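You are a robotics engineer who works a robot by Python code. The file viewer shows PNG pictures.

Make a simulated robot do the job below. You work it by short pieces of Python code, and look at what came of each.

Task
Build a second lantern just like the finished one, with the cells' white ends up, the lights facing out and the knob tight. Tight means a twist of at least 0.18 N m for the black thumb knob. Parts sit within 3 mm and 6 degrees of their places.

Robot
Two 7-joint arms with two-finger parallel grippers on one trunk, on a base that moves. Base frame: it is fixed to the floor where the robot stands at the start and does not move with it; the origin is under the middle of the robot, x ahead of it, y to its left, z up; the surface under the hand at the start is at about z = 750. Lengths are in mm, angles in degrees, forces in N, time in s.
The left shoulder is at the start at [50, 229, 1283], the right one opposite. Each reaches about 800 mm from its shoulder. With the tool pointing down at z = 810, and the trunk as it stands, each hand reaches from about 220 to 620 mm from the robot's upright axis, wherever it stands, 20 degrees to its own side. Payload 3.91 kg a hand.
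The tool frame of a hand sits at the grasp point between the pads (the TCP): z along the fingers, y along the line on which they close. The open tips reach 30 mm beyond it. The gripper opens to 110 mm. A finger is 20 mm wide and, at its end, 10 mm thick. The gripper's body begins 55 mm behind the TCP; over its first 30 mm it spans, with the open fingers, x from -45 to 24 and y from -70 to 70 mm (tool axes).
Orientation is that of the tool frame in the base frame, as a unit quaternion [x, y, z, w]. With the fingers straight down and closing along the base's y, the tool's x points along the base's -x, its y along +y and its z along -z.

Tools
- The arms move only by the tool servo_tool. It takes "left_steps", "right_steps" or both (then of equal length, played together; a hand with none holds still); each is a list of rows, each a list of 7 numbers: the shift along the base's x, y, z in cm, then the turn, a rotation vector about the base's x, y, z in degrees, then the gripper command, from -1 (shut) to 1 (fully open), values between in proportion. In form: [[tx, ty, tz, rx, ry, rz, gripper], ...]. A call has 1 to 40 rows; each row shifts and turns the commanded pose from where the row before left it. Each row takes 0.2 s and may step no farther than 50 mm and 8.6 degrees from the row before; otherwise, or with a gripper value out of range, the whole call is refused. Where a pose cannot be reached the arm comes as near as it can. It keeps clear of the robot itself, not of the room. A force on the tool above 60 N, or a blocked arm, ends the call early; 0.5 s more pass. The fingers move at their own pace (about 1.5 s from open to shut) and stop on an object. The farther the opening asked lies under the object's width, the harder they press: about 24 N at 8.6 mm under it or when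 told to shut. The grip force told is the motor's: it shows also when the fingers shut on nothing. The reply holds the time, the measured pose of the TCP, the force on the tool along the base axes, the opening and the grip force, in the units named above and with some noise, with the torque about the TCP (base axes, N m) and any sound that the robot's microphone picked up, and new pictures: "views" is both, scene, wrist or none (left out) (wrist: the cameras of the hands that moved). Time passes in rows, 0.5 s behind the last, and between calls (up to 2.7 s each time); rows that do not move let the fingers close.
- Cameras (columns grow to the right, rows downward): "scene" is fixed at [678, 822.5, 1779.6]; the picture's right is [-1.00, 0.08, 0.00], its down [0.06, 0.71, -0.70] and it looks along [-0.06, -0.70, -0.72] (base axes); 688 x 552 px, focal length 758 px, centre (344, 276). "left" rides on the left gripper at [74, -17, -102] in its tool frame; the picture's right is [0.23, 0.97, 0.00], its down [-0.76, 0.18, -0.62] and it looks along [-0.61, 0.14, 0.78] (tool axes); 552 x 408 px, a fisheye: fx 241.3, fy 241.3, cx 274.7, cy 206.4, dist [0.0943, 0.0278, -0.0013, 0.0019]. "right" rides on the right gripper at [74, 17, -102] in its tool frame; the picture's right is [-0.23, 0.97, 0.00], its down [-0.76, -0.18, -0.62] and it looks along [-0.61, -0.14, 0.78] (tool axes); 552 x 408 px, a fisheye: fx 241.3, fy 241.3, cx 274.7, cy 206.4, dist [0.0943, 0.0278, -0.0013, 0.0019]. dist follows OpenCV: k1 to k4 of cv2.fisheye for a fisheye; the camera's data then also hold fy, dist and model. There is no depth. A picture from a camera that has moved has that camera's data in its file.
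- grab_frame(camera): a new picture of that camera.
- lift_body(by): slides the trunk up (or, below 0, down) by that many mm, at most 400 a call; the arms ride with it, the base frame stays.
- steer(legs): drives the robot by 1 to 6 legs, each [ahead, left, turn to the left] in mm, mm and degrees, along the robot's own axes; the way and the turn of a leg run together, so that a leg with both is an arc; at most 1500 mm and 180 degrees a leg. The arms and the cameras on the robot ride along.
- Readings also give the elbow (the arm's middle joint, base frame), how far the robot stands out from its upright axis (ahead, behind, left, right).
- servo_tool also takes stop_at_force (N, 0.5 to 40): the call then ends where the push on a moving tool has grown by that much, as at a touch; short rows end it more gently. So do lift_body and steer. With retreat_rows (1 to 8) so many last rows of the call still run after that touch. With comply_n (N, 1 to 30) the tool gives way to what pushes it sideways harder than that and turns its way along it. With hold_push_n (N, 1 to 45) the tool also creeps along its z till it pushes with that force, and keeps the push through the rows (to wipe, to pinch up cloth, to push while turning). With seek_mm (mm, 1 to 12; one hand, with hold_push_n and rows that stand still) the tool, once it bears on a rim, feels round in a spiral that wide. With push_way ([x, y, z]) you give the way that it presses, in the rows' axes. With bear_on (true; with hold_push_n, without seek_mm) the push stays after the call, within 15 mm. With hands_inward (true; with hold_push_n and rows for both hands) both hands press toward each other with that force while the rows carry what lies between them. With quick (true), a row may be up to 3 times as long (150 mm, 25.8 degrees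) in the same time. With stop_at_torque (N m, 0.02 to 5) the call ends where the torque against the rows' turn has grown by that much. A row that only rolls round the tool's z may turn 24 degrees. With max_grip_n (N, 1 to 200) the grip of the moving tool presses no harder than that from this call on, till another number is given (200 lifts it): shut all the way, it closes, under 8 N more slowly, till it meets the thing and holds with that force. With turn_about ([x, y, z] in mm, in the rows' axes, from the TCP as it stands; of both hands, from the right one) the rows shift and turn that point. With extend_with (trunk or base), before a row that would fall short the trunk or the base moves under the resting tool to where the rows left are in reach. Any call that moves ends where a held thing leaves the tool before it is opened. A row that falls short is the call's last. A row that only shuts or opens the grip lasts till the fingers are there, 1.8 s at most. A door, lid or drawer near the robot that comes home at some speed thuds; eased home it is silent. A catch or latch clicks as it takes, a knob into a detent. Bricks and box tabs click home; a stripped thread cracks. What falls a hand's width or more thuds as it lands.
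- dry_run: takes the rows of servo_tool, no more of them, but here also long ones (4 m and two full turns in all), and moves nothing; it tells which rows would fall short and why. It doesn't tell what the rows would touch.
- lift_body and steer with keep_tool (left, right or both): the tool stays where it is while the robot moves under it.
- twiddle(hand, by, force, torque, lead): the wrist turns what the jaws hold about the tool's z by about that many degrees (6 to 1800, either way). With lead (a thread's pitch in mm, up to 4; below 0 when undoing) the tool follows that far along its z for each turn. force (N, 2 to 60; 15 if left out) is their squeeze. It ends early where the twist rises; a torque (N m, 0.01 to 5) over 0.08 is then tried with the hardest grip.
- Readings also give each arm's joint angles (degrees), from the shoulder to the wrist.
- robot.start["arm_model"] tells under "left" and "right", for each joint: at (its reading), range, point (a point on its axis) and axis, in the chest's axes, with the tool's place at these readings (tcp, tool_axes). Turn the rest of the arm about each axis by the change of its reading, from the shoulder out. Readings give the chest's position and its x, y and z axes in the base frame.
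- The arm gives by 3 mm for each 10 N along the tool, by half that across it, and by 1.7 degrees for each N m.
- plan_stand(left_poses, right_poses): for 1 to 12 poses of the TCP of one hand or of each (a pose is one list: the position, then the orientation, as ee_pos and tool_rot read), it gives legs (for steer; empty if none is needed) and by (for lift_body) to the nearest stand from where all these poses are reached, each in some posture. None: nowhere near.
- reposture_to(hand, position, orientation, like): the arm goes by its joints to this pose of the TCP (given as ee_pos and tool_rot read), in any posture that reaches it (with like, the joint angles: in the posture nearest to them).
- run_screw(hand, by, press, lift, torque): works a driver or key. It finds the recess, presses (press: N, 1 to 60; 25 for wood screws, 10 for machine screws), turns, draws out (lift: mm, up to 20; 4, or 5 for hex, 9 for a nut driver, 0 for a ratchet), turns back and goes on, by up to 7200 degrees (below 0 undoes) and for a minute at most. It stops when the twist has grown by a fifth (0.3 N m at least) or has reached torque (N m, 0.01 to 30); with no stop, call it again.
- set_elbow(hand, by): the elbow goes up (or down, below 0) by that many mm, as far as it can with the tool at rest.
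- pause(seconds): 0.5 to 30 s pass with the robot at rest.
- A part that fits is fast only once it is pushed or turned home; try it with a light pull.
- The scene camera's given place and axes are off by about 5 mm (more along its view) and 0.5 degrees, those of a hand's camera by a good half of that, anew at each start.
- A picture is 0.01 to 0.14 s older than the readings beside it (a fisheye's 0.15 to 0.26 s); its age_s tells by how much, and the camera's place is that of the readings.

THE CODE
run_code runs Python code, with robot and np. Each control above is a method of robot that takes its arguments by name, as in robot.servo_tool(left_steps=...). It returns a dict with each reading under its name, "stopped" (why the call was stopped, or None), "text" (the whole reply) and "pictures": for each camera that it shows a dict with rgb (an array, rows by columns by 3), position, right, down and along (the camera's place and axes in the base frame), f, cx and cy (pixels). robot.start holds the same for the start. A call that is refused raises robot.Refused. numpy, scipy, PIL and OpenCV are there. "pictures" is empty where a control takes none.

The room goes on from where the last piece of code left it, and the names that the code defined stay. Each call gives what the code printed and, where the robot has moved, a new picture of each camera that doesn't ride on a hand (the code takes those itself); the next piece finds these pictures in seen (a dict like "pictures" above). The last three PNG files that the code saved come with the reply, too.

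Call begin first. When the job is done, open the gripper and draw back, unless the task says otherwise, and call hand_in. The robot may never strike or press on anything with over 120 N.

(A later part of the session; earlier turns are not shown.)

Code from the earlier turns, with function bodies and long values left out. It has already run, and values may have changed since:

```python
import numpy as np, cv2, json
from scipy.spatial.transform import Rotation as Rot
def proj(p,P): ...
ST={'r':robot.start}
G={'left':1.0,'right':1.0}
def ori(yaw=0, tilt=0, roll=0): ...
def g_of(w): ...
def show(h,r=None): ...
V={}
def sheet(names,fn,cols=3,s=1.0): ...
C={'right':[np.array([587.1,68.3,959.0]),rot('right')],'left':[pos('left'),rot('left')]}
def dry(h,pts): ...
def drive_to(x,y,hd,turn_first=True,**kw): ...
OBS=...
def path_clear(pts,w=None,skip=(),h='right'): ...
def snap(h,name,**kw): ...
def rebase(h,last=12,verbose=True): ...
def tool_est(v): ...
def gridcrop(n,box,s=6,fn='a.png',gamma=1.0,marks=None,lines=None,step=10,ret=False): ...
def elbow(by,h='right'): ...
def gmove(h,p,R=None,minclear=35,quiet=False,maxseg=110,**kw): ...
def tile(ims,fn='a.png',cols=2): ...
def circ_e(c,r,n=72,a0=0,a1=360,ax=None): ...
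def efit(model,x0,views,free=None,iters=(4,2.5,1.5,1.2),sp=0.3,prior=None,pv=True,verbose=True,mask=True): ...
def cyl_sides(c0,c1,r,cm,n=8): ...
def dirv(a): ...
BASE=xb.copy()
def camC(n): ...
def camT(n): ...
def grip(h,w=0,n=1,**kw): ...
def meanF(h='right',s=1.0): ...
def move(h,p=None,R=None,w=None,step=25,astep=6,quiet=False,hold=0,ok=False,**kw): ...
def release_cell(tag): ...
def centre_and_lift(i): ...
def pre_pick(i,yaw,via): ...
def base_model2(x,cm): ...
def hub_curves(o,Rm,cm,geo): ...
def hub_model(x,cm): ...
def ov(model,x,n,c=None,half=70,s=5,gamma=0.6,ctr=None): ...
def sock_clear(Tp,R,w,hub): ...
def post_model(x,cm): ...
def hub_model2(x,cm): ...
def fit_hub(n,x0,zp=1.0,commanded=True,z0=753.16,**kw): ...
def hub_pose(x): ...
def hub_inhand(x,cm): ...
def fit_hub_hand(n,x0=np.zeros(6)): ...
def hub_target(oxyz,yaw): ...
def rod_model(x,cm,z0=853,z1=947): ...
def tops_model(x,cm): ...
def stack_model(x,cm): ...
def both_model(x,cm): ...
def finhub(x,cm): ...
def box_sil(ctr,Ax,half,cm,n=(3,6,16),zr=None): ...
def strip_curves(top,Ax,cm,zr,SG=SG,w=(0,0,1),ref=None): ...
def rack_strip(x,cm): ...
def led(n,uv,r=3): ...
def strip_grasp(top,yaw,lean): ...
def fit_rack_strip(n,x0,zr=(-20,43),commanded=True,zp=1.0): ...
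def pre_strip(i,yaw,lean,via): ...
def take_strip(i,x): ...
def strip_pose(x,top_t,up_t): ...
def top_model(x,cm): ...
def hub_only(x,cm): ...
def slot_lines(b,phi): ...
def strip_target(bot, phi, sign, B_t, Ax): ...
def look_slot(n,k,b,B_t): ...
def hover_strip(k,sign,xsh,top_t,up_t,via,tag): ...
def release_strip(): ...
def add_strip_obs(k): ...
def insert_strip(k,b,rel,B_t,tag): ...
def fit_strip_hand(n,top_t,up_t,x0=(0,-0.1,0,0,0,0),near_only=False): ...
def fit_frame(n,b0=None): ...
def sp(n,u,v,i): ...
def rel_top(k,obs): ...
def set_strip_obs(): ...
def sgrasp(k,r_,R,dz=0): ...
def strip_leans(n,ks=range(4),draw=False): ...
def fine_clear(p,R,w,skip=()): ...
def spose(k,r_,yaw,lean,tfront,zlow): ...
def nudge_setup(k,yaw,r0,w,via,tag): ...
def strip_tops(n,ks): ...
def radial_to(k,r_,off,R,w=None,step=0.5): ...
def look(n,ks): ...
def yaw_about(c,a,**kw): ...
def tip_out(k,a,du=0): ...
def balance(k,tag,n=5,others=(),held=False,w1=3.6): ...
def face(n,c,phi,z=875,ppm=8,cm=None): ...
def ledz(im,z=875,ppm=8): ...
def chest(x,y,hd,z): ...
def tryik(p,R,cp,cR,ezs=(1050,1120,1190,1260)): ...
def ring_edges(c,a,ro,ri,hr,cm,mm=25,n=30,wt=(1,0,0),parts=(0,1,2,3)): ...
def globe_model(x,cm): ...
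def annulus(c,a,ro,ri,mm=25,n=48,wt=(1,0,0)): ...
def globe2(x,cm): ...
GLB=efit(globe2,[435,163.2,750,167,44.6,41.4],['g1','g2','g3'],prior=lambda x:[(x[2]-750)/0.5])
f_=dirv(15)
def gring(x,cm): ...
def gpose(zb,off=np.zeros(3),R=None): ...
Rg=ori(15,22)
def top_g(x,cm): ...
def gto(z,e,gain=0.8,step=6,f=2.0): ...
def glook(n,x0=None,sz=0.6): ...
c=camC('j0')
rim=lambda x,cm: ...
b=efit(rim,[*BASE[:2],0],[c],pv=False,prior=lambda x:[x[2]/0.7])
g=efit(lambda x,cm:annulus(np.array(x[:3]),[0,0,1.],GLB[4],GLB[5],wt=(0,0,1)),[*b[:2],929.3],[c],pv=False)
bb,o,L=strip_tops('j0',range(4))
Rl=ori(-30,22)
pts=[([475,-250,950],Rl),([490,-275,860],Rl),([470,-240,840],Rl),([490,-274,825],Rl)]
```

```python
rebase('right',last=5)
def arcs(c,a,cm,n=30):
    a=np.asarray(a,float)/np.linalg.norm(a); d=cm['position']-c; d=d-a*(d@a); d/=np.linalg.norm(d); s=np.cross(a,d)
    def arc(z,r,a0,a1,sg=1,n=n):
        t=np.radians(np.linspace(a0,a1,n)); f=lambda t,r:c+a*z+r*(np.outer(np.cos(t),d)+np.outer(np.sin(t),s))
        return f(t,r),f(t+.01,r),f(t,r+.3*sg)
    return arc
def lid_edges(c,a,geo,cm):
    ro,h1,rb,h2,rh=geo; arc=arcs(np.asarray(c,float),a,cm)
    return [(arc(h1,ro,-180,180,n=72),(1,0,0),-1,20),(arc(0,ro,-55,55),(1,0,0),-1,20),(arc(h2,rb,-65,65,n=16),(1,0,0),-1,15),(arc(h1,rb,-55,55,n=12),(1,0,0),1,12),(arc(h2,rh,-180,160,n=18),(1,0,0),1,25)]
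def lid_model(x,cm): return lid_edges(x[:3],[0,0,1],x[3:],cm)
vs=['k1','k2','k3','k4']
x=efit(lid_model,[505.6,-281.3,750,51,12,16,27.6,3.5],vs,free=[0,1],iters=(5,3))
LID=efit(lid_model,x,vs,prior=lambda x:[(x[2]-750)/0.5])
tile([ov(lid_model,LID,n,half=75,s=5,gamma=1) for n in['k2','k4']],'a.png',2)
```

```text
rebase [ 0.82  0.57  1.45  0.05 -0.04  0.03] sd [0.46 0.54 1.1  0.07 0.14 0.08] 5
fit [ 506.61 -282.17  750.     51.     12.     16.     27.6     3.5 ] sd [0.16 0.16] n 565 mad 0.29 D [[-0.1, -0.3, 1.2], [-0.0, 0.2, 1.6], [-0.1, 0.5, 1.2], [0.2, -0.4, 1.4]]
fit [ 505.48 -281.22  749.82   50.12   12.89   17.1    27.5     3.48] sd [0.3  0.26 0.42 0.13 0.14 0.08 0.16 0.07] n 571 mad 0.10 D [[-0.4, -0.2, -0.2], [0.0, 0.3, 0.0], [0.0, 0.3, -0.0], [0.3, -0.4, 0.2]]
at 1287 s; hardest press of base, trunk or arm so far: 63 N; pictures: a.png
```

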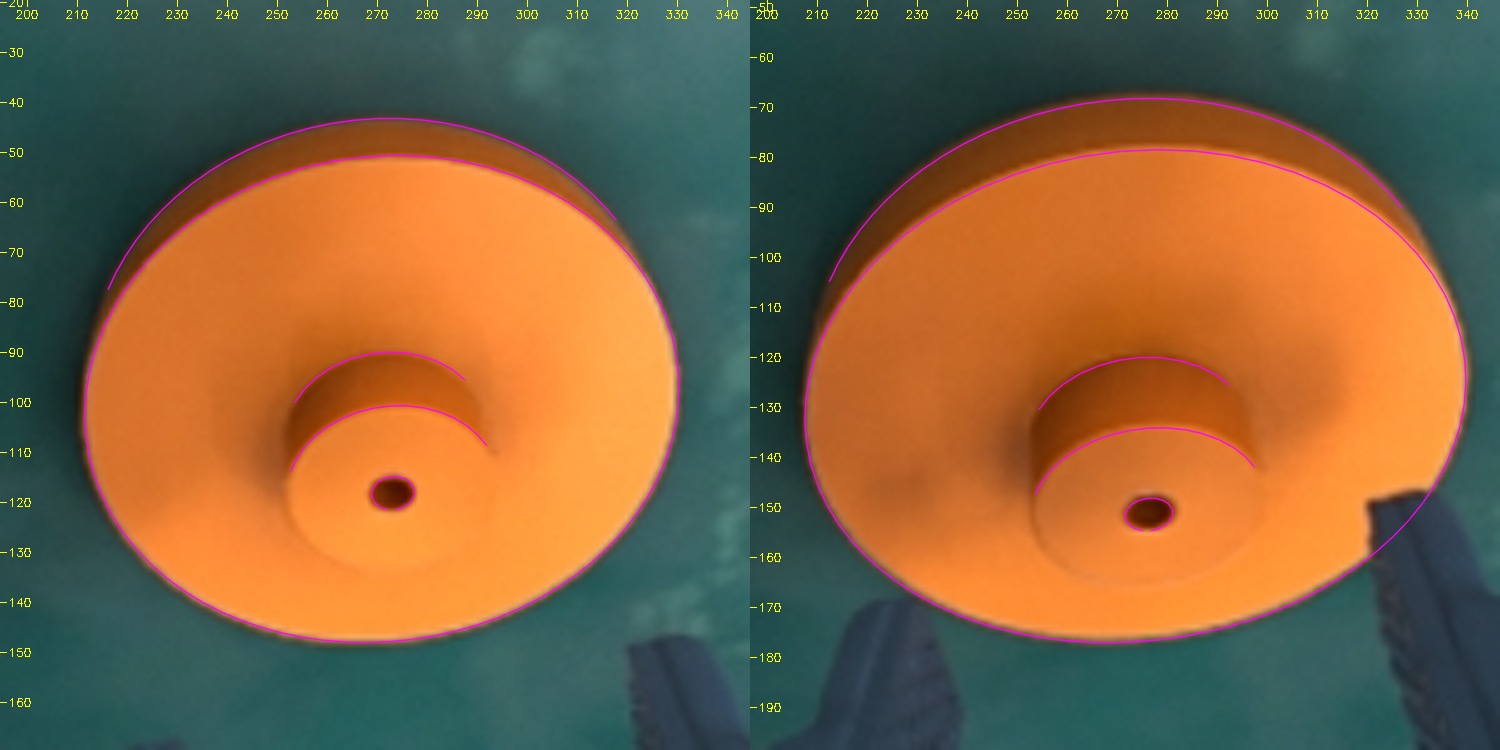

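```python
LGEO=LID[3:].copy(); fl=dirv(-30); Rl=ori(-30,22)
def lfit(n,x0): return efit(lambda x,cm:lid_edges(x[:3],[0,0,1],LGEO,cm),x0,[camC(n)],pv=False)
lp=lfit('k4',LID[:3]); tg=lambda lp:lp+[0,0,46.6]-8*fl
move('right',tg(lp)+[0,0,12],Rl,step=5,quiet=True,stop_at_force=2.5); snap('right','k5'); lp=lfit('k5',lp)
move('right',tg(lp),Rl,step=2,quiet=True,stop_at_force=2.5); snap('right','k6',save='b.png'); lp=lfit('k6',lp); print(Rl.inv().apply(tg(lp)-C['right'][0]),tg(lp)-C['right'][0]); show('right')
```

```text
fit [ 505.14 -281.36  748.45] sd [0.1  0.09 0.17] n 138 mad 0.10 D 
fit [ 505.98 -280.53  749.75] sd [0.09 0.08 0.15] n 127 mad 0.11 D 
fit [ 506.16 -280.58  748.93] sd [0.09 0.08 0.14] n 124 mad 0.10 D 
[0.15 0.05 0.83] [ 0.18 -0.05 -0.83]
right t 1292.0 pos [498.3, -276.9, 797.5] ytr [-30.01  22.07   0.07] F [-0.9, 0.2, 0.5] M [0.01, 0.0, -0.01] w 56.3 gf 0.0 elb [151.0, -165.7, 1040.7] q [6.2, 40.2, -2.0, 69.4, 33.2, -58.3, 20.7] stop None
at 1292 s; hardest press of base, trunk or arm so far: 63 N; pictures: scene, k6.png
```

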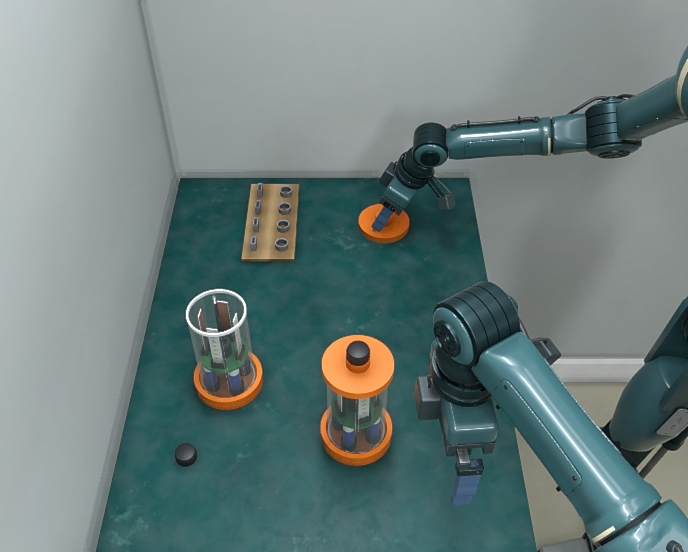

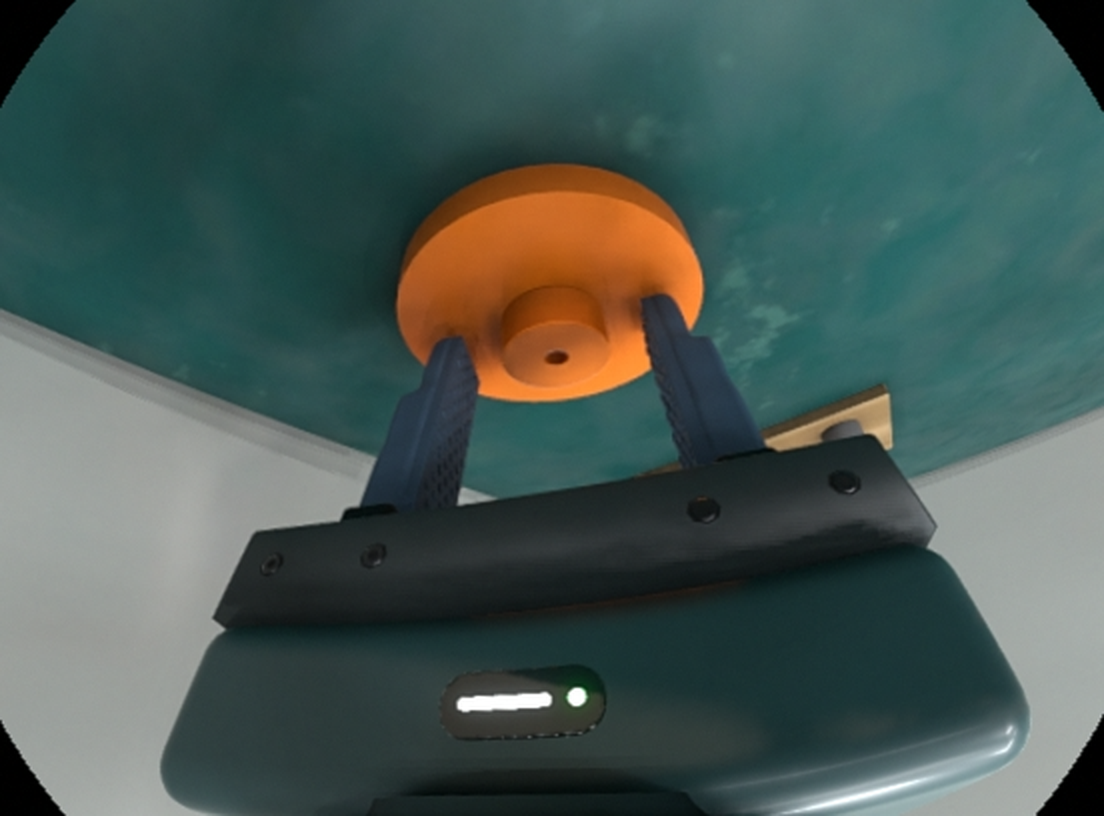

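```python
move('right',C['right'][0]-[0,0,0.7],step=0.4,quiet=True,hold=1); snap('right','k7'); lp=lfit('k7',lp)
R7=tool_est(V['k7'])[1]; LA0=R7.inv().apply([0,0,1.]); LB0=R7.inv().apply(lp-V['k7']['cpos'])
grip('right',0,max_grip_n=24); print(meanF()); snap('right','k8')
move('right',C['right'][0]+[0,0,5],step=1.5,quiet=True)
move('right',C['right'][0]+[0,0,45],step=8,quiet=True); print(meanF()); OBS.pop('lid',None)
snap('right','k9',save='b.png')
def lidT(x,cm): return lid_edges(x[:3],Rot.from_rotvec([x[3],x[4],0],degrees=True).apply(LA0),LGEO,cm)
print(LB0)
for n in['k7','k8','k9']: LT=efit(lidT,[*LB0,0,0],[camT(n)],pv=False)
tile([ov(lidT,LT,'k9',c=camT('k9'),half=85,s=5,gamma=1)],'a.png',1)
```

```text
fit [ 505.51 -280.39  749.58] sd [0.09 0.08 0.13] n 122 mad 0.10 D 
right t 1295.1 pos [498.0, -278.2, 796.0] ytr [-30.03  22.04   0.18] F [-0.4, 0.3, -0.2] M [0.0, -0.05, 0.01] w 32.6 gf 23.8 elb [155.1, -166.9, 1045.9] q [6.5, 40.0, -2.1, 68.9, 33.3, -58.1, 20.5] stop None
[ 0.03 -0.22  0.04]
[-0.04  0.26 -0.71]
[10.34 -0.15 45.52]
fit [10.38 -0.14 45.43 -0.04  0.06] sd [0.1  0.08 0.2  0.2  0.14] n 122 mad 0.10 D 
fit [10.38 -0.02 45.38  0.05  0.08] sd [0.1  0.07 0.19 0.19 0.15] n 116 mad 0.11 D 
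fit [10.37 -0.02 45.42  0.11  0.02] sd [0.1  0.07 0.2  0.21 0.18] n 101 mad 0.11 D
at 1301 s; hardest press of base, trunk or arm so far: 63 N; pictures: scene, k9.png, a.png
```

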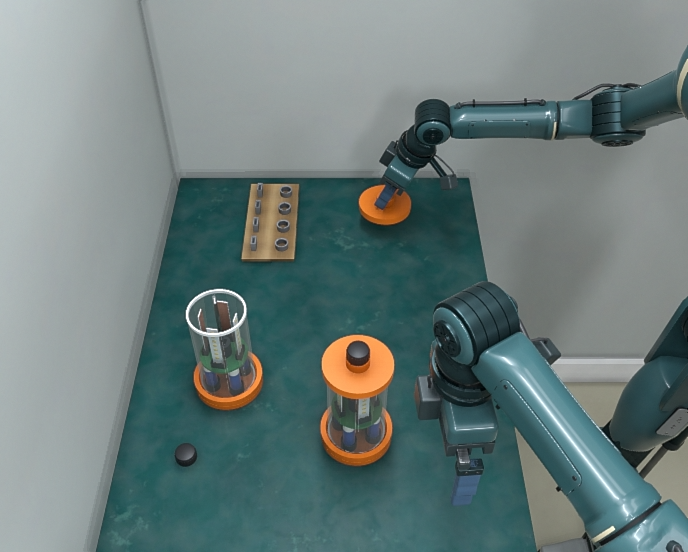

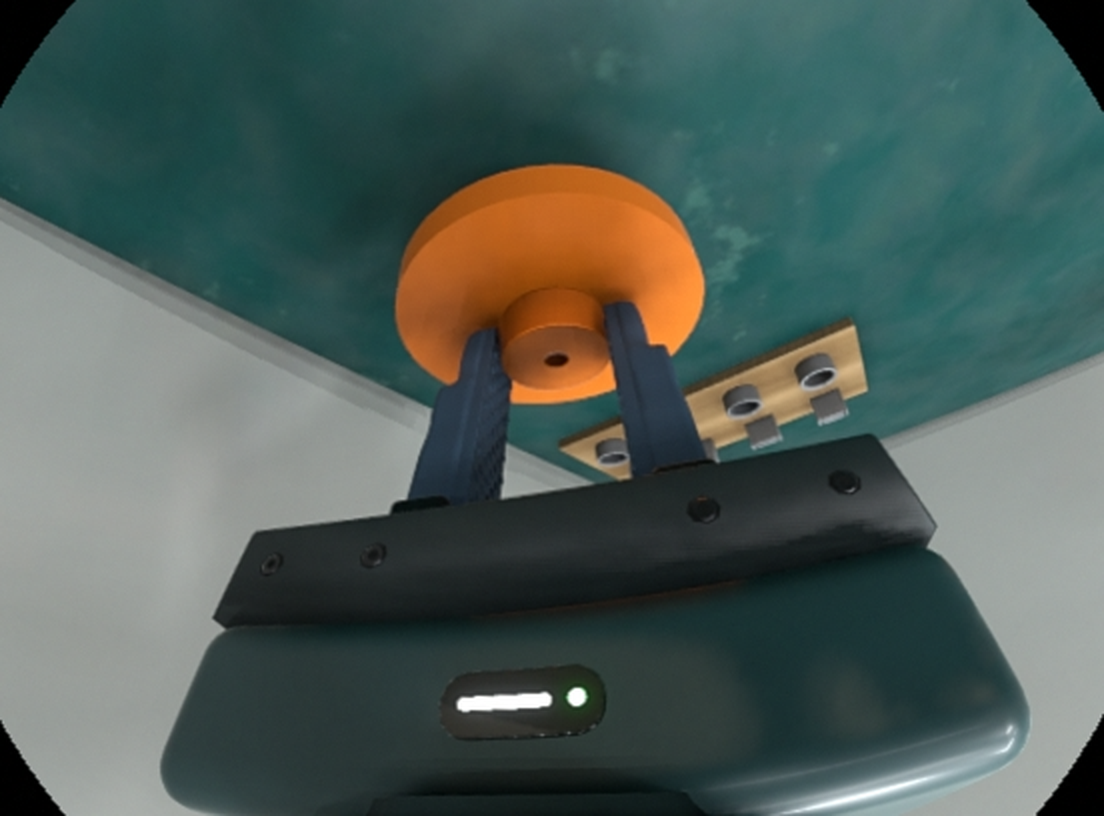

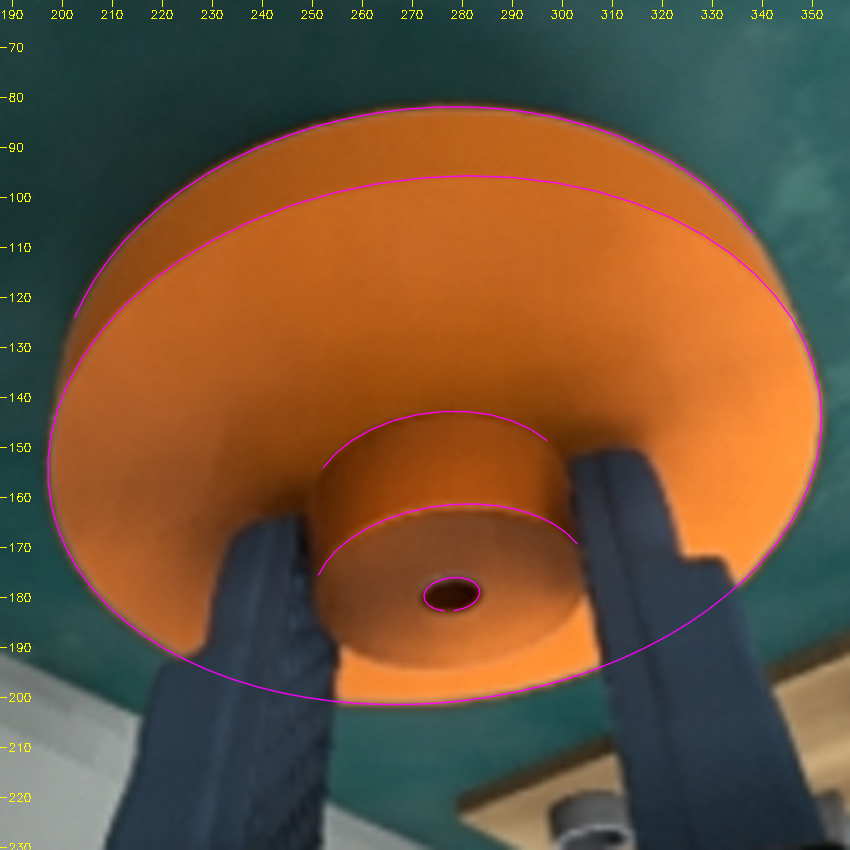

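```python
gmove('right',[480,-245,950],Rl,step=15)
gmove('right',[480,-215,1060],ori(-27,22),step=15,maxseg=60)
drive_to(88,122,41.8,turn_first=True)
snap('right','l0',save='b.png'); LT=efit(lidT,LT,[camT('l0')],pv=False)
```

```text
right t 1303.4 pos [480.2, -244.8, 950.5] ytr [-30.01  21.96   0.04] F [0.5, -0.6, -0.7] M [0.0, -0.02, -0.01] w 32.6 gf 23.6 elb [122.1, -205.2, 1083.9] q [-1.9, 49.8, 8.3, 100.4, 39.1, -82.4, 32.0] stop None
   err [0.2  0.2  0.5  0.05 0.02 0.01] clr [('side', 131), ('table', 307), ('fin', 381)]
right t 1306.5 pos [480.6, -215.2, 1059.0] ytr [-26.7   22.09  -0.21] F [-0.7, 0.0, -0.1] M [0.0, 0.01, 0.04] w 32.6 gf 24.2 elb [145.3, -224.9, 1111.5] q [6.6, 56.0, 10.4, 111.1, 47.6, -98.8, 35.4] stop None
   err [ 0.6  -0.2  -1.   -0.21  0.01  0.22] clr [('side', 113), ('table', 382), ('fin', 422)]
[[0.0, 0.0, 42.199999999999996], [-73.54714156091903, -123.51630648711182, 0.0]] -> [90.2, 121.1, 41.3] None [87.8, 118.4, 1277.6]
right t 1310.3 pos [720.1, 40.5, 1057.9] ytr [14.51 21.96 -0.01] F [-0.4, -0.3, 0.1] M [0.0, 0.03, -0.02] w 32.6 gf 23.7 elb [478.2, -190.7, 1110.9] q [6.6, 55.9, 10.3, 111.1, 47.5, -98.8, 35.6] stop None
left t 1310.3 pos [347.6, 525.1, 1068.3] ytr [41.11 -0.    0.  ] F [0.8, -0.8, 0.0] M [-0.01, 0.0, 0.01] w 110.1 gf 0.0 elb [66.4, 608.2, 1195.2] q [70.7, 33.4, -68.3, 99.8, -104.4, 102.9, -118.4] stop None
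[('side', 178), ('back', 257), ('finknob', 260)] [('fin', 439), ('table', 446), ('finknob', 449)]
fit [10.44  0.03 44.84  0.05 -0.02] sd [0.12 0.08 0.22 0.22 0.17] n 91 mad 0.10 D
at 1311 s; hardest press of base, trunk or arm so far: 63 N; pictures: scene, l0.png
```

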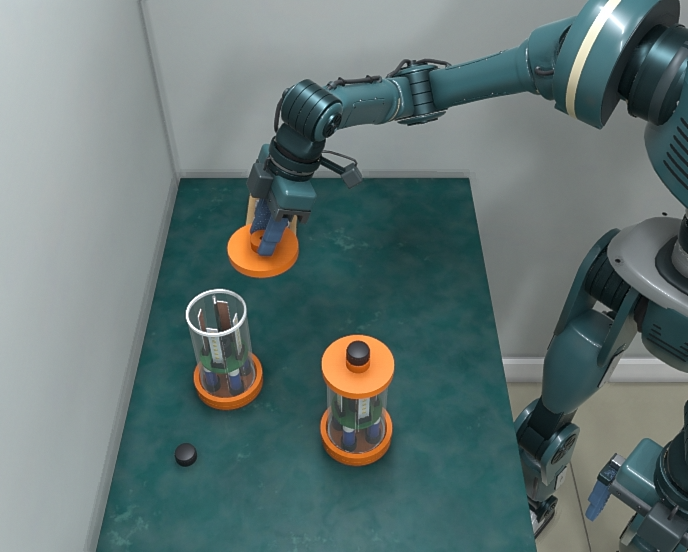

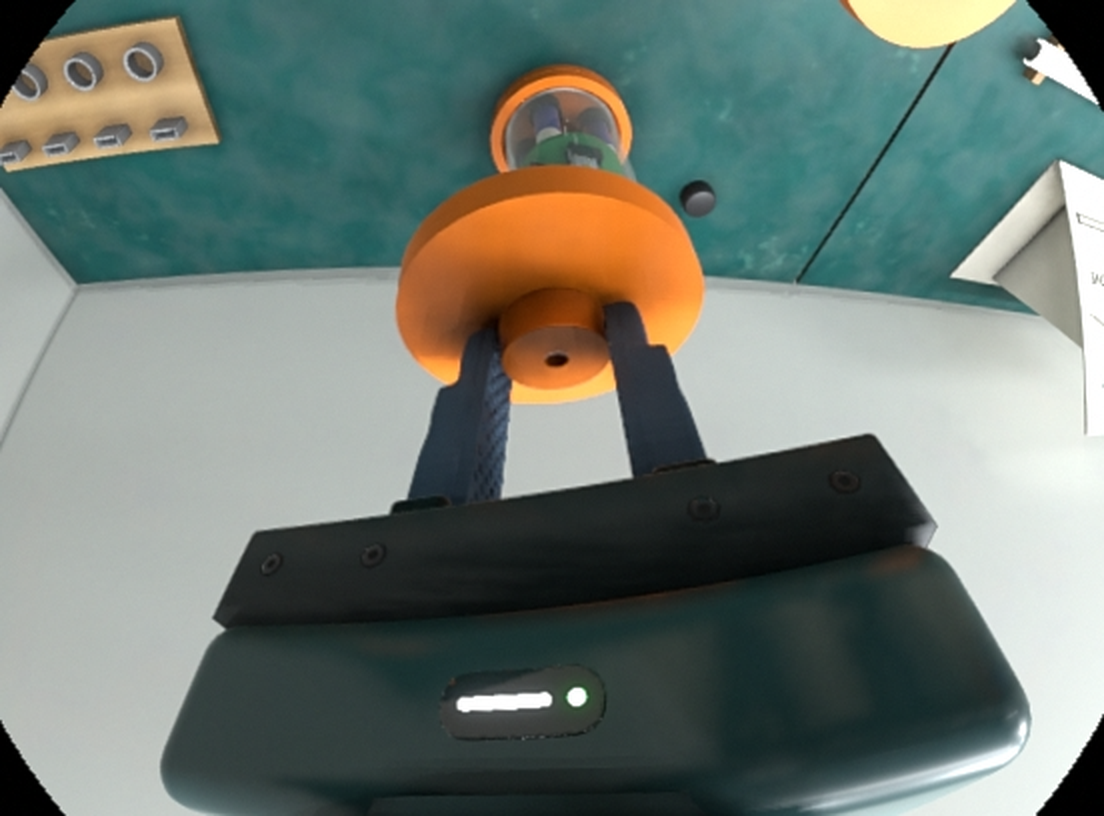

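```python
Rg=ori(15,22); f_=dirv(15); s_=dirv(105)
LT0=np.array([10.38,-0.02,45.35,0.05,0.03])
def lpose(zb,d=np.zeros(3),R=Rg): return np.r_[BASE[:2],zb]+d-R.apply(LT0[:3])
print(dry('right',[(lpose(1000,-78*s_+10*f_),Rg),(lpose(1000,78*s_+10*f_),Rg),(lpose(1075,0*s_+15*f_),Rg)]))
for n,z,d in [('l1',1000,-78*s_+10*f_),('l2',1000,78*s_+10*f_)]:
    gmove('right',lpose(z,d),Rg,step=15,maxseg=60); snap('right',n,settle=0.8)
sheet(['l1','l2'],'a.png',2,1.7)
```

```text
every row is in reach
right t 1314.1 pos [827.7, -0.3, 1046.4] ytr [15.01 21.86 -0.09] F [-0.3, -0.2, -0.8] M [0.02, 0.0, -0.03] w 32.6 gf 24.1 elb [513.3, -164.3, 1133.1] q [22.4, 57.5, 1.9, 82.7, 47.8, -88.9, 17.4] stop None
   err [ 0.57 -0.96  0.46 -0.11  0.11 -0.03] clr [('back', 145), ('side', 207), ('rod', 229)]
right t 1318.9 pos [788.7, 151.4, 1046.9] ytr [14.99 21.84 -0.08] F [0.5, 0.6, -0.2] M [-0.01, -0.02, -0.01] w 32.6 gf 24.2 elb [529.7, -69.8, 1108.9] q [38.0, 42.5, -14.7, 86.8, 35.2, -97.1, 32.1] stop None
   err [ 1.95  0.06  0.96 -0.12  0.13 -0.04] clr [('finknob', 195), ('back', 196), ('fin', 202)]
at 1320 s; hardest press of base, trunk or arm so far: 63 N; pictures: scene, a.png
```

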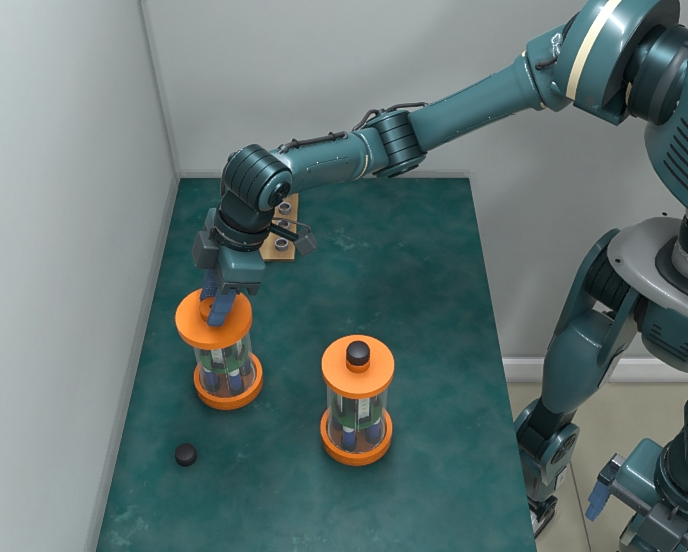

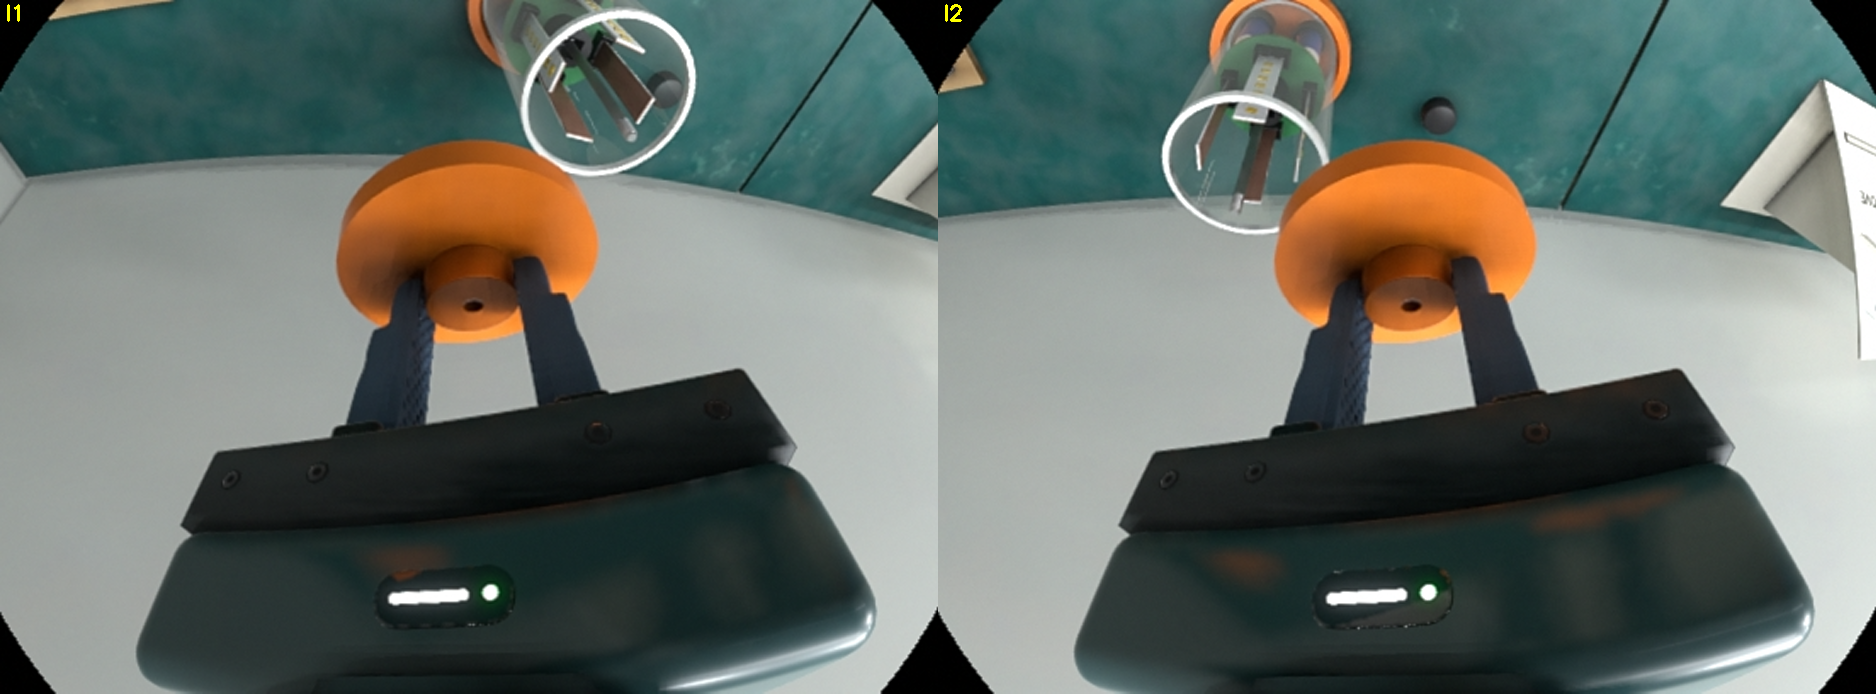

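```python
def gtop(x,cm): return annulus(np.array(x[:3]),[0,0,1.],GLB[4],GLB[5],wt=(0,0,1),n=72)
cs_=[];ims=[]
for n in['j0','l1','l2']:
    c=camC(n); g=efit(gtop,[*BASE[:2],929],[c],pv=False)
    c=dict(c); c['position']=c['position']-(g-[*BASE[:2],929]); cs_.append(c)
def rodm(x,cm):
    return [(s,(1,0.3,0.3),0,10) for s in cyl_sides((x[0],x[1],905),(x[0],x[1],960),3,cm,24)]+[(arcs(np.array([x[0],x[1],x[2]]),[0,0,1],cm)(0,3,-250,-110,n=7),(1,0.3,0.3),0,10)]
xr=efit(rodm,[*BASE[:2],962.6],cs_,pv=False,iters=(2,1.5,1.2)); print(xr[:2]-BASE[:2])
for n,c in zip(['j0','l1','l2'],cs_):
    u_=proj(c,np.array([*xr[:2],945])); ims.append(gridcrop(n,np.r_[u_-28,u_+28],10,gamma=0.9,lines=[proj(c,m[0][0]) for m in rodm(xr,c)],ret=True))
tile(ims,'a.png',3)
```

```text
fit [805.68  75.49 928.59] sd [0.2  0.09 0.27] n 130 mad 0.28 D 
fit [803.72  77.84 928.01] sd [0.1  0.12 0.22] n 139 mad 0.10 D 
fit [803.74  75.3  927.42] sd [0.19 0.18 0.33] n 109 mad 0.10 D 
fit [804.11  74.77 963.33] sd [0.11 0.06 0.35] n 135 mad 0.21 D 
[-0.29 -0.53]
at 1320 s; hardest press of base, trunk or arm so far: 63 N; pictures: a.png
```

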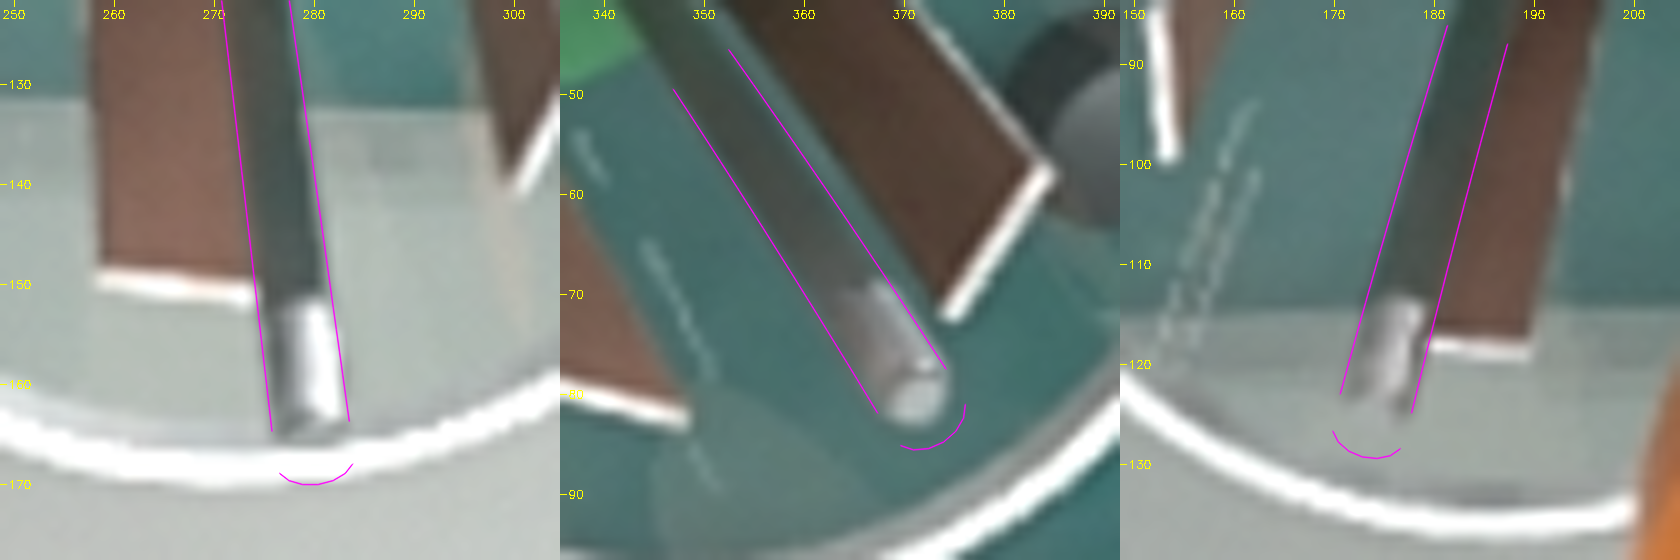

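```python
RODOFF=np.array([0.3,0.53])
def lan(x,cm):
    # x: rod xy at the top, dz, foot offset xy
    arc=arcs(np.array([x[0]+RODOFF[0],x[1]+RODOFF[1],929+x[2]]),[0,0,1],cm)
    return [(circ_e((x[0]+x[3],x[1]+x[4],773.14+x[2]+0.0),55.48,120),(1,0,-1),-1,40),(arc(0,GLB[4],-60,60,n=40),(0,0,1),-1,25),(arc(0,GLB[5],-50,50,-1,n=40),(0,0,1),-1,25)]
def lidmask(c,Pn):
    u=proj(c,Pn); return u
def llook(n,x0=None):
    snap('right',n,settle=0.8); c=camC(n); ct=camT(n)
    lt=efit(lidT,LT0,[ct],pv=False,verbose=False,prior=lambda x:(x-LT0)/[1,1,.3,.3,.3])
    poly=np.vstack([proj(ct,m[0][0]) for m in lidT(lt,ct)[:2]]).astype(np.float32); hull=cv2.convexHull(poly)
    x0=np.array([*BASE[:2],-0.5,0,0]) if x0 is None else x0
    keep=[np.array([cv2.pointPolygonTest(hull,(float(a),float(b_)),True)<-3.5 for a,b_ in proj(c,m[0][0])]) for m in lan(x0,c)]
    mod=lambda x,cm:[(tuple(q[k] for q in m[0]),*m[1:]) for m,k in zip(lan(x,cm),keep) if k.sum()>1]
    b=efit(mod,x0,[c],pv=False,prior=lambda x:[(x[2]+0.5)/0.7,x[3]/0.4,x[4]/0.4],iters=(3,2,1.5,1.2))
    Ra=tool_est(V[n])[1]; LA=Rot.from_rotvec([lt[3],lt[4],0],degrees=True).apply(LA0); lw=V[n]['cpos']+Ra.apply(lt[:3]+7*LA)-[0,0,7]
    e=lw-b[:3]; print(n,'lid bottom rel. rod',e.round(2),'slip',(lt-LT0).round(2),'tilt',np.degrees(Ra.apply(LA)[:2]).round(2),[int(k.sum()) for k in keep])
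    gridcrop(n,(190,0,360,210),5,gamma=0.8,lines=[proj(c,m[0][0]) for m in mod(b,c)]+[(proj(ct,m[0][0]),(0,255,255)) for m in lidT(lt,ct)])
    return b,e
gmove('right',lpose(1000),Rg,step=15,maxseg=60); move('right',lpose(985),step=8,quiet=True)
b,e=llook('m0')
```

```text
right t 1322.2 pos [797.1, 72.5, 1046.9] ytr [14.99 21.99  0.02] F [0.4, -0.5, -0.4] M [-0.04, 0.01, -0.08] w 32.6 gf 24.1 elb [517.0, -130.8, 1113.2] q [27.9, 51.2, -5.2, 89.8, 42.1, -94.2, 27.0] stop None
   err [-0.18 -0.91  0.96  0.01  0.02 -0.01] clr [('back', 181), ('rod', 219), ('globe', 236)]
fit [804.21  75.1   -1.17   0.15  -0.14] sd [0.22 0.12 0.5  0.29 0.17] n 111 mad 0.20 D 
m0 lid bottom rel. rod [  0.07   0.22 986.31] slip [ 0.01  0.04 -0.17  0.05  0.02] tilt [0.13 0.19] [120, 40, 40]
at 1324 s; hardest press of base, trunk or arm so far: 63 N; pictures: scene, a.png
```

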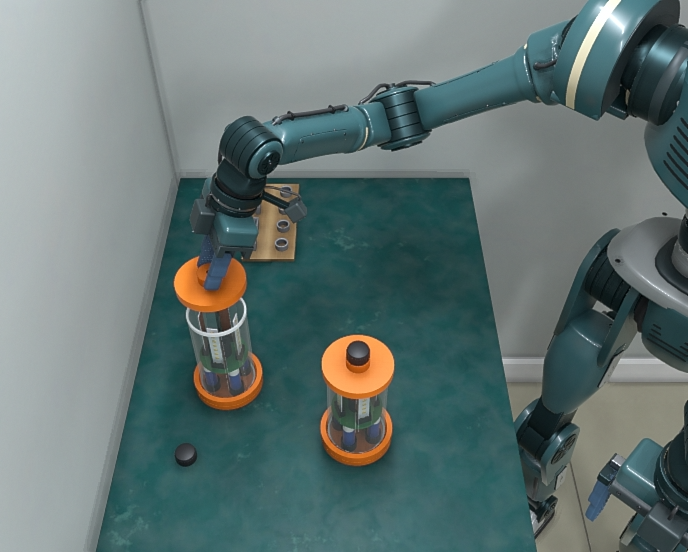

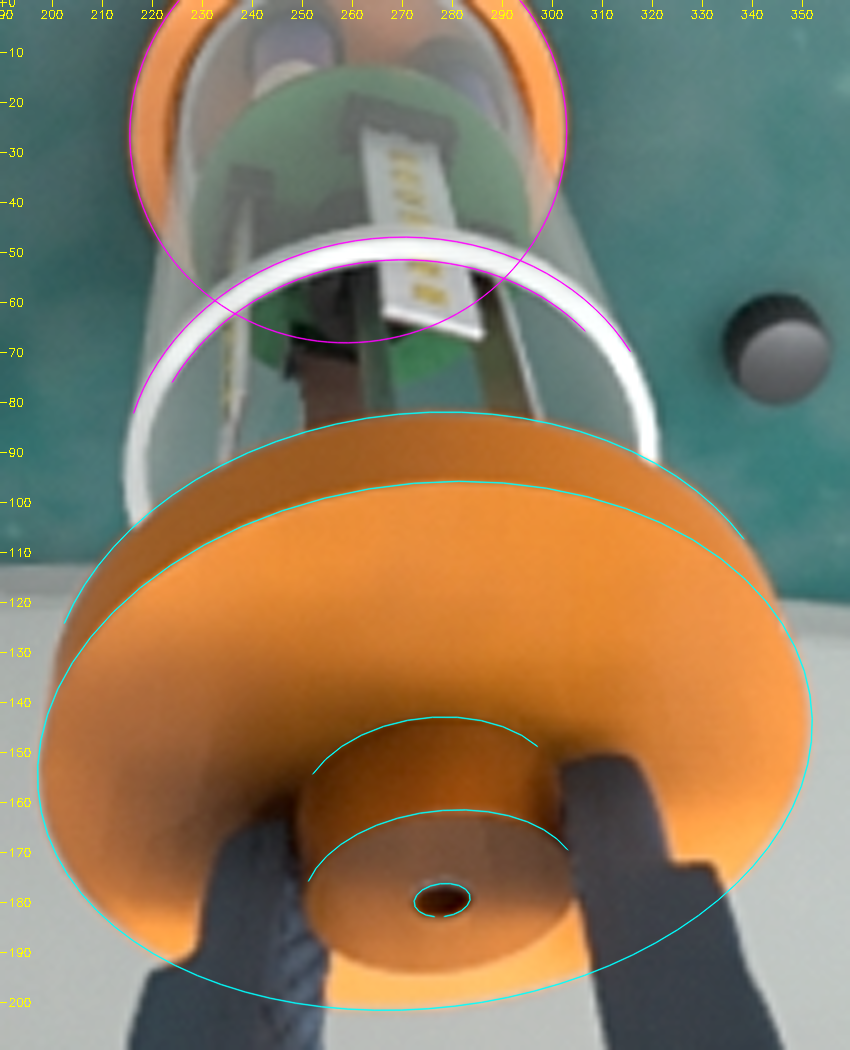

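```python
gto(965,e,gain=0.6,step=3,f=1.5); b,e=llook('m1',b)
gto(958,e,gain=0.7,step=0.8,f=1.5); print(meanF()); b,e=llook('m2',b)
```

```text
fit [804.5   74.67  -0.75  -0.01  -0.29] sd [0.24 0.13 0.47 0.28 0.16] n 96 mad 0.13 D 
m1 lid bottom rel. rod [ -0.19   0.6  964.6 ] slip [-0.02  0.04 -0.18  0.07 -0.02] tilt [0.08 0.26] [120, 40, 40]
[ 0.05 -0.28 -0.61]
fit [804.16  76.46  -1.09   0.08  -0.04] sd [0.26 0.19 0.48 0.27 0.21] n 70 mad 0.10 D 
m2 lid bottom rel. rod [  0.32  -1.51 958.29] slip [-0.    0.04 -0.13  0.03  0.  ] tilt [0.08 0.11] [120, 38, 37]
at 1331 s; hardest press of base, trunk or arm so far: 63 N; pictures: scene, a.png
```

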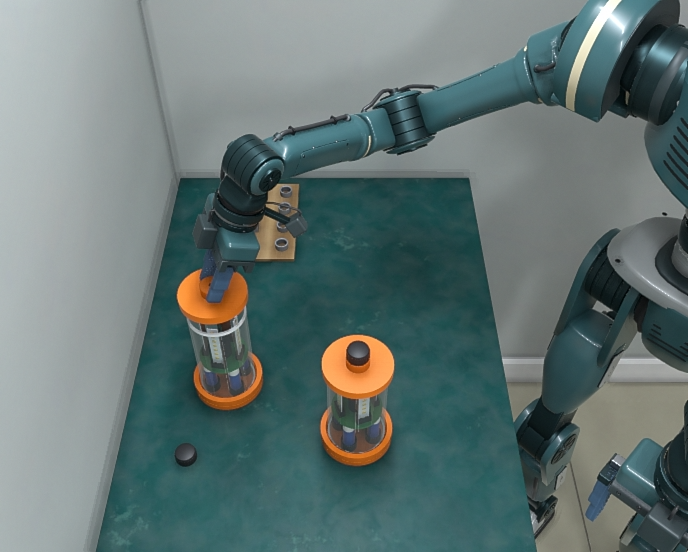

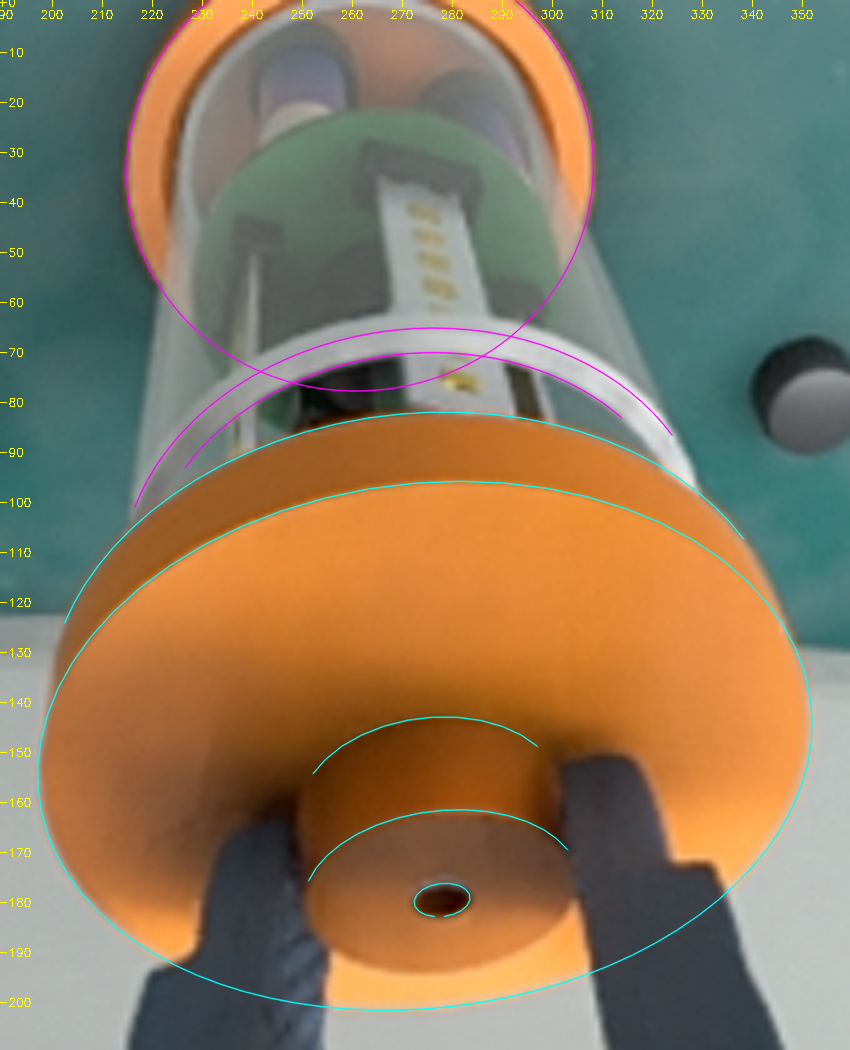

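```python
import io,contextlib
def qlook(n,b):
    with contextlib.redirect_stdout(io.StringIO()): return llook(n,b)
k_=0
for i in range(9):
    d=-0.6*e[:2]; dz=-1.2 if np.linalg.norm(e[:2])<0.7 else 0
    move('right',C['right'][0]+np.r_[d,dz],step=0.3,quiet=True); F=meanF(); b,e=qlook('m3',b); print(i,np.r_[d,dz].round(2),'e',e.round(2),'F',F)
    if F[2]>0.6 or np.linalg.norm(F[:2])>1.0: break
```

```text
0 [-0.19  0.91  0.  ] e [  0.42  -0.55 958.19] F [ 0.16  0.04 -0.64]
1 [-0.25  0.33 -1.2 ] e [ -0.06   0.68 957.3 ] F [-0.16 -0.01 -0.89]
2 [ 0.03 -0.41 -1.2 ] e [ -0.08  -0.38 956.05] F [-0.21 -0.12 -0.94]
3 [ 0.05  0.23 -1.2 ] e [  0.4    0.77 955.06] F [-0.22  0.34 -0.29]
4 [-0.24 -0.46  0.  ] e [  0.35  -0.37 954.99] F [-0.1   0.26 -0.79]
5 [-0.21  0.22 -1.2 ] e [  0.27   0.62 953.95] F [-0.25 -0.17 -0.92]
6 [-0.16 -0.37 -1.2 ] e [  0.23  -0.49 952.7 ] F [ 0.06 -0.26 -0.57]
7 [-0.14  0.29 -1.2 ] e [  0.34   0.64 951.5 ] F [ 0.29 -0.31 -0.84]
8 [-0.2  -0.38  0.  ] e [ -0.46  -0.35 951.63] F [ 0.14  0.11 -0.44]
at 1359 s; hardest press of base, trunk or arm so far: 63 N; pictures: scene, a.png
```

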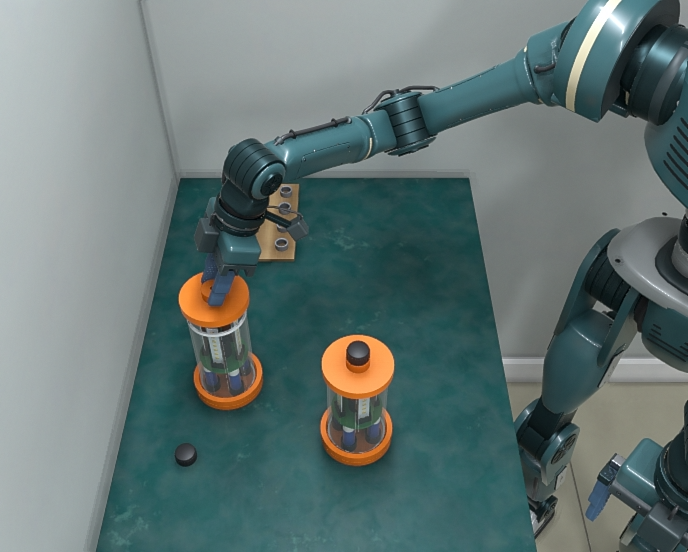

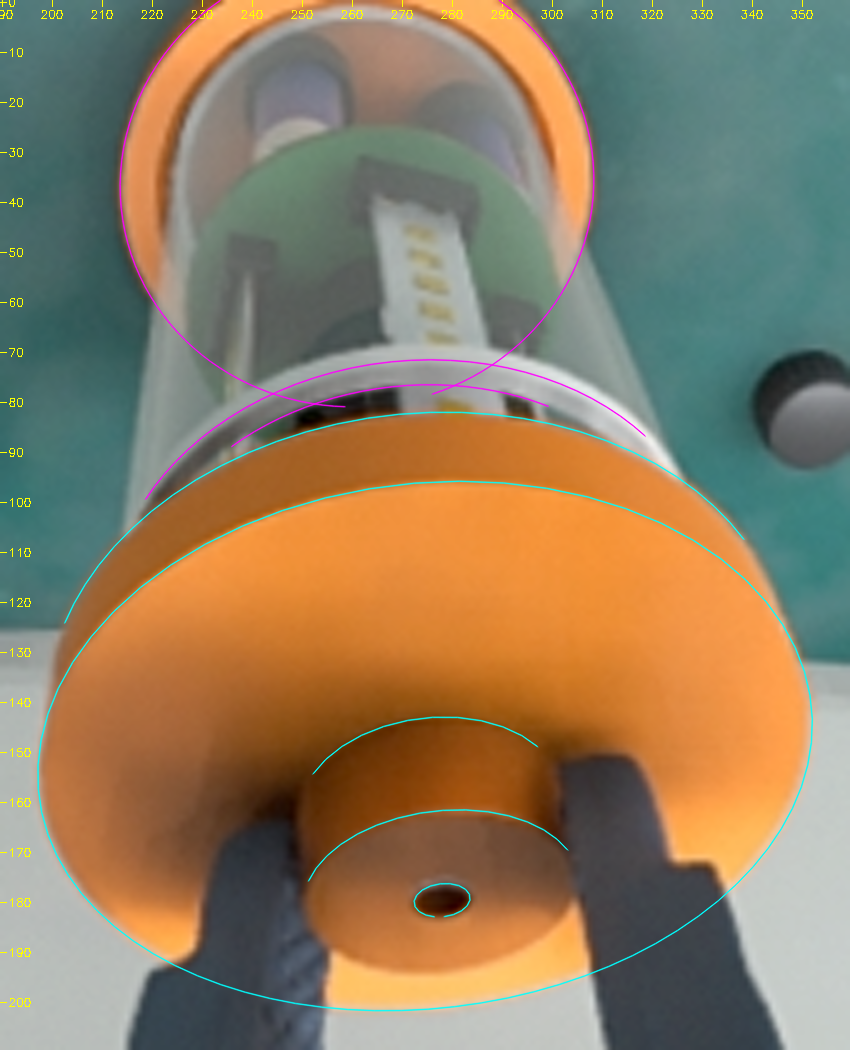

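```python
def descend(zgoal,e,b,dz=2.0,n=20,fz=0.7):
    F=np.zeros(3)
    for i in range(n):
        d=np.zeros(2)
        for j in range(2):
            if abs(F[j])>0.6: d[j]=np.sign(F[j])*min(0.12*abs(F[j]),0.3)
            elif abs(e[j])>0.75: d[j]=-0.25*e[j]
        s=min(dz,e[2]-zgoal)
        if s<0.2: break
        move('right',C['right'][0]+np.r_[d,-s],step=0.4,quiet=True,stop_at_force=2,ok=True); F=meanF(); b,e=qlook('m3',b); print(i,np.r_[d,-s].round(2),'e',e.round(2),'F',F,ST['r']['stopped'] or '')
        if F[2]>fz or np.linalg.norm(F[:2])>1.8: break
    return b,e
b,e=descend(932,e,b)
```

```text
0 [ 0.  0. -2.] e [  1.43   0.09 949.8 ] F [ 0.06 -0.01 -0.63] 
1 [-0.36  0.   -2.  ] e [  1.12   0.45 947.75] F [ 0.42  0.31 -0.67] 
2 [-0.28  0.   -2.  ] e [  1.37   0.02 945.85] F [-0.01 -0.03 -0.71] 
3 [-0.34  0.   -2.  ] e [  1.47  -0.28 943.61] F [-0.01 -0.19 -0.44] 
right t 1373.1 pos [795.0, 71.4, 989.0] ytr [14.96 22.    0.14] F [0.7, 0.1, -0.8] M [-0.02, -0.03, -0.01] w 32.6 gf 24.0 elb [504.6, -134.0, 1094.7] q [21.9, 48.9, -5.6, 87.4, 39.5, -86.4, 26.9] stop stopped in row 3 (right hand): the force on the tool changed by as much as was asked; the commanded pose now lies on the row's line, as far along as the tool got
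   err [ 0.25 -1.94  3.18] [0.12 0.03 0.01]
4 [-0.37  0.   -2.  ] e [  0.25  -0.08 944.62] F [ 1.3   0.26 -0.01] 
5 [ 0.16  0.   -2.  ] e [ -1.46   0.11 941.93] F [ 0.48 -0.24 -0.82] 
6 [ 0.37  0.   -2.  ] e [ -1.29   0.09 940.24] F [ 0.05 -0.31 -0.33] 
7 [ 0.32  0.   -2.  ] e [ -1.35   0.29 938.44] F [-0.14 -0.06 -0.91] 
8 [ 0.34  0.   -2.  ] e [ -0.43  -0.03 936.21] F [ 0.31  0.05 -0.83] 
9 [ 0.  0. -2.] e [ -0.37  -0.02 933.99] F [-0.09 -0.03 -0.49] 
10 [ 0.    0.   -1.99] e [ -0.14   0.14 932.4 ] F [-0.18 -0.17 -0.45] 
11 [ 0.   0.  -0.4] e [ -0.33   0.18 932.03] F [ 0.19 -0.05 -0.58]
at 1398 s; hardest press of base, trunk or arm so far: 63 N; pictures: scene, a.png
```

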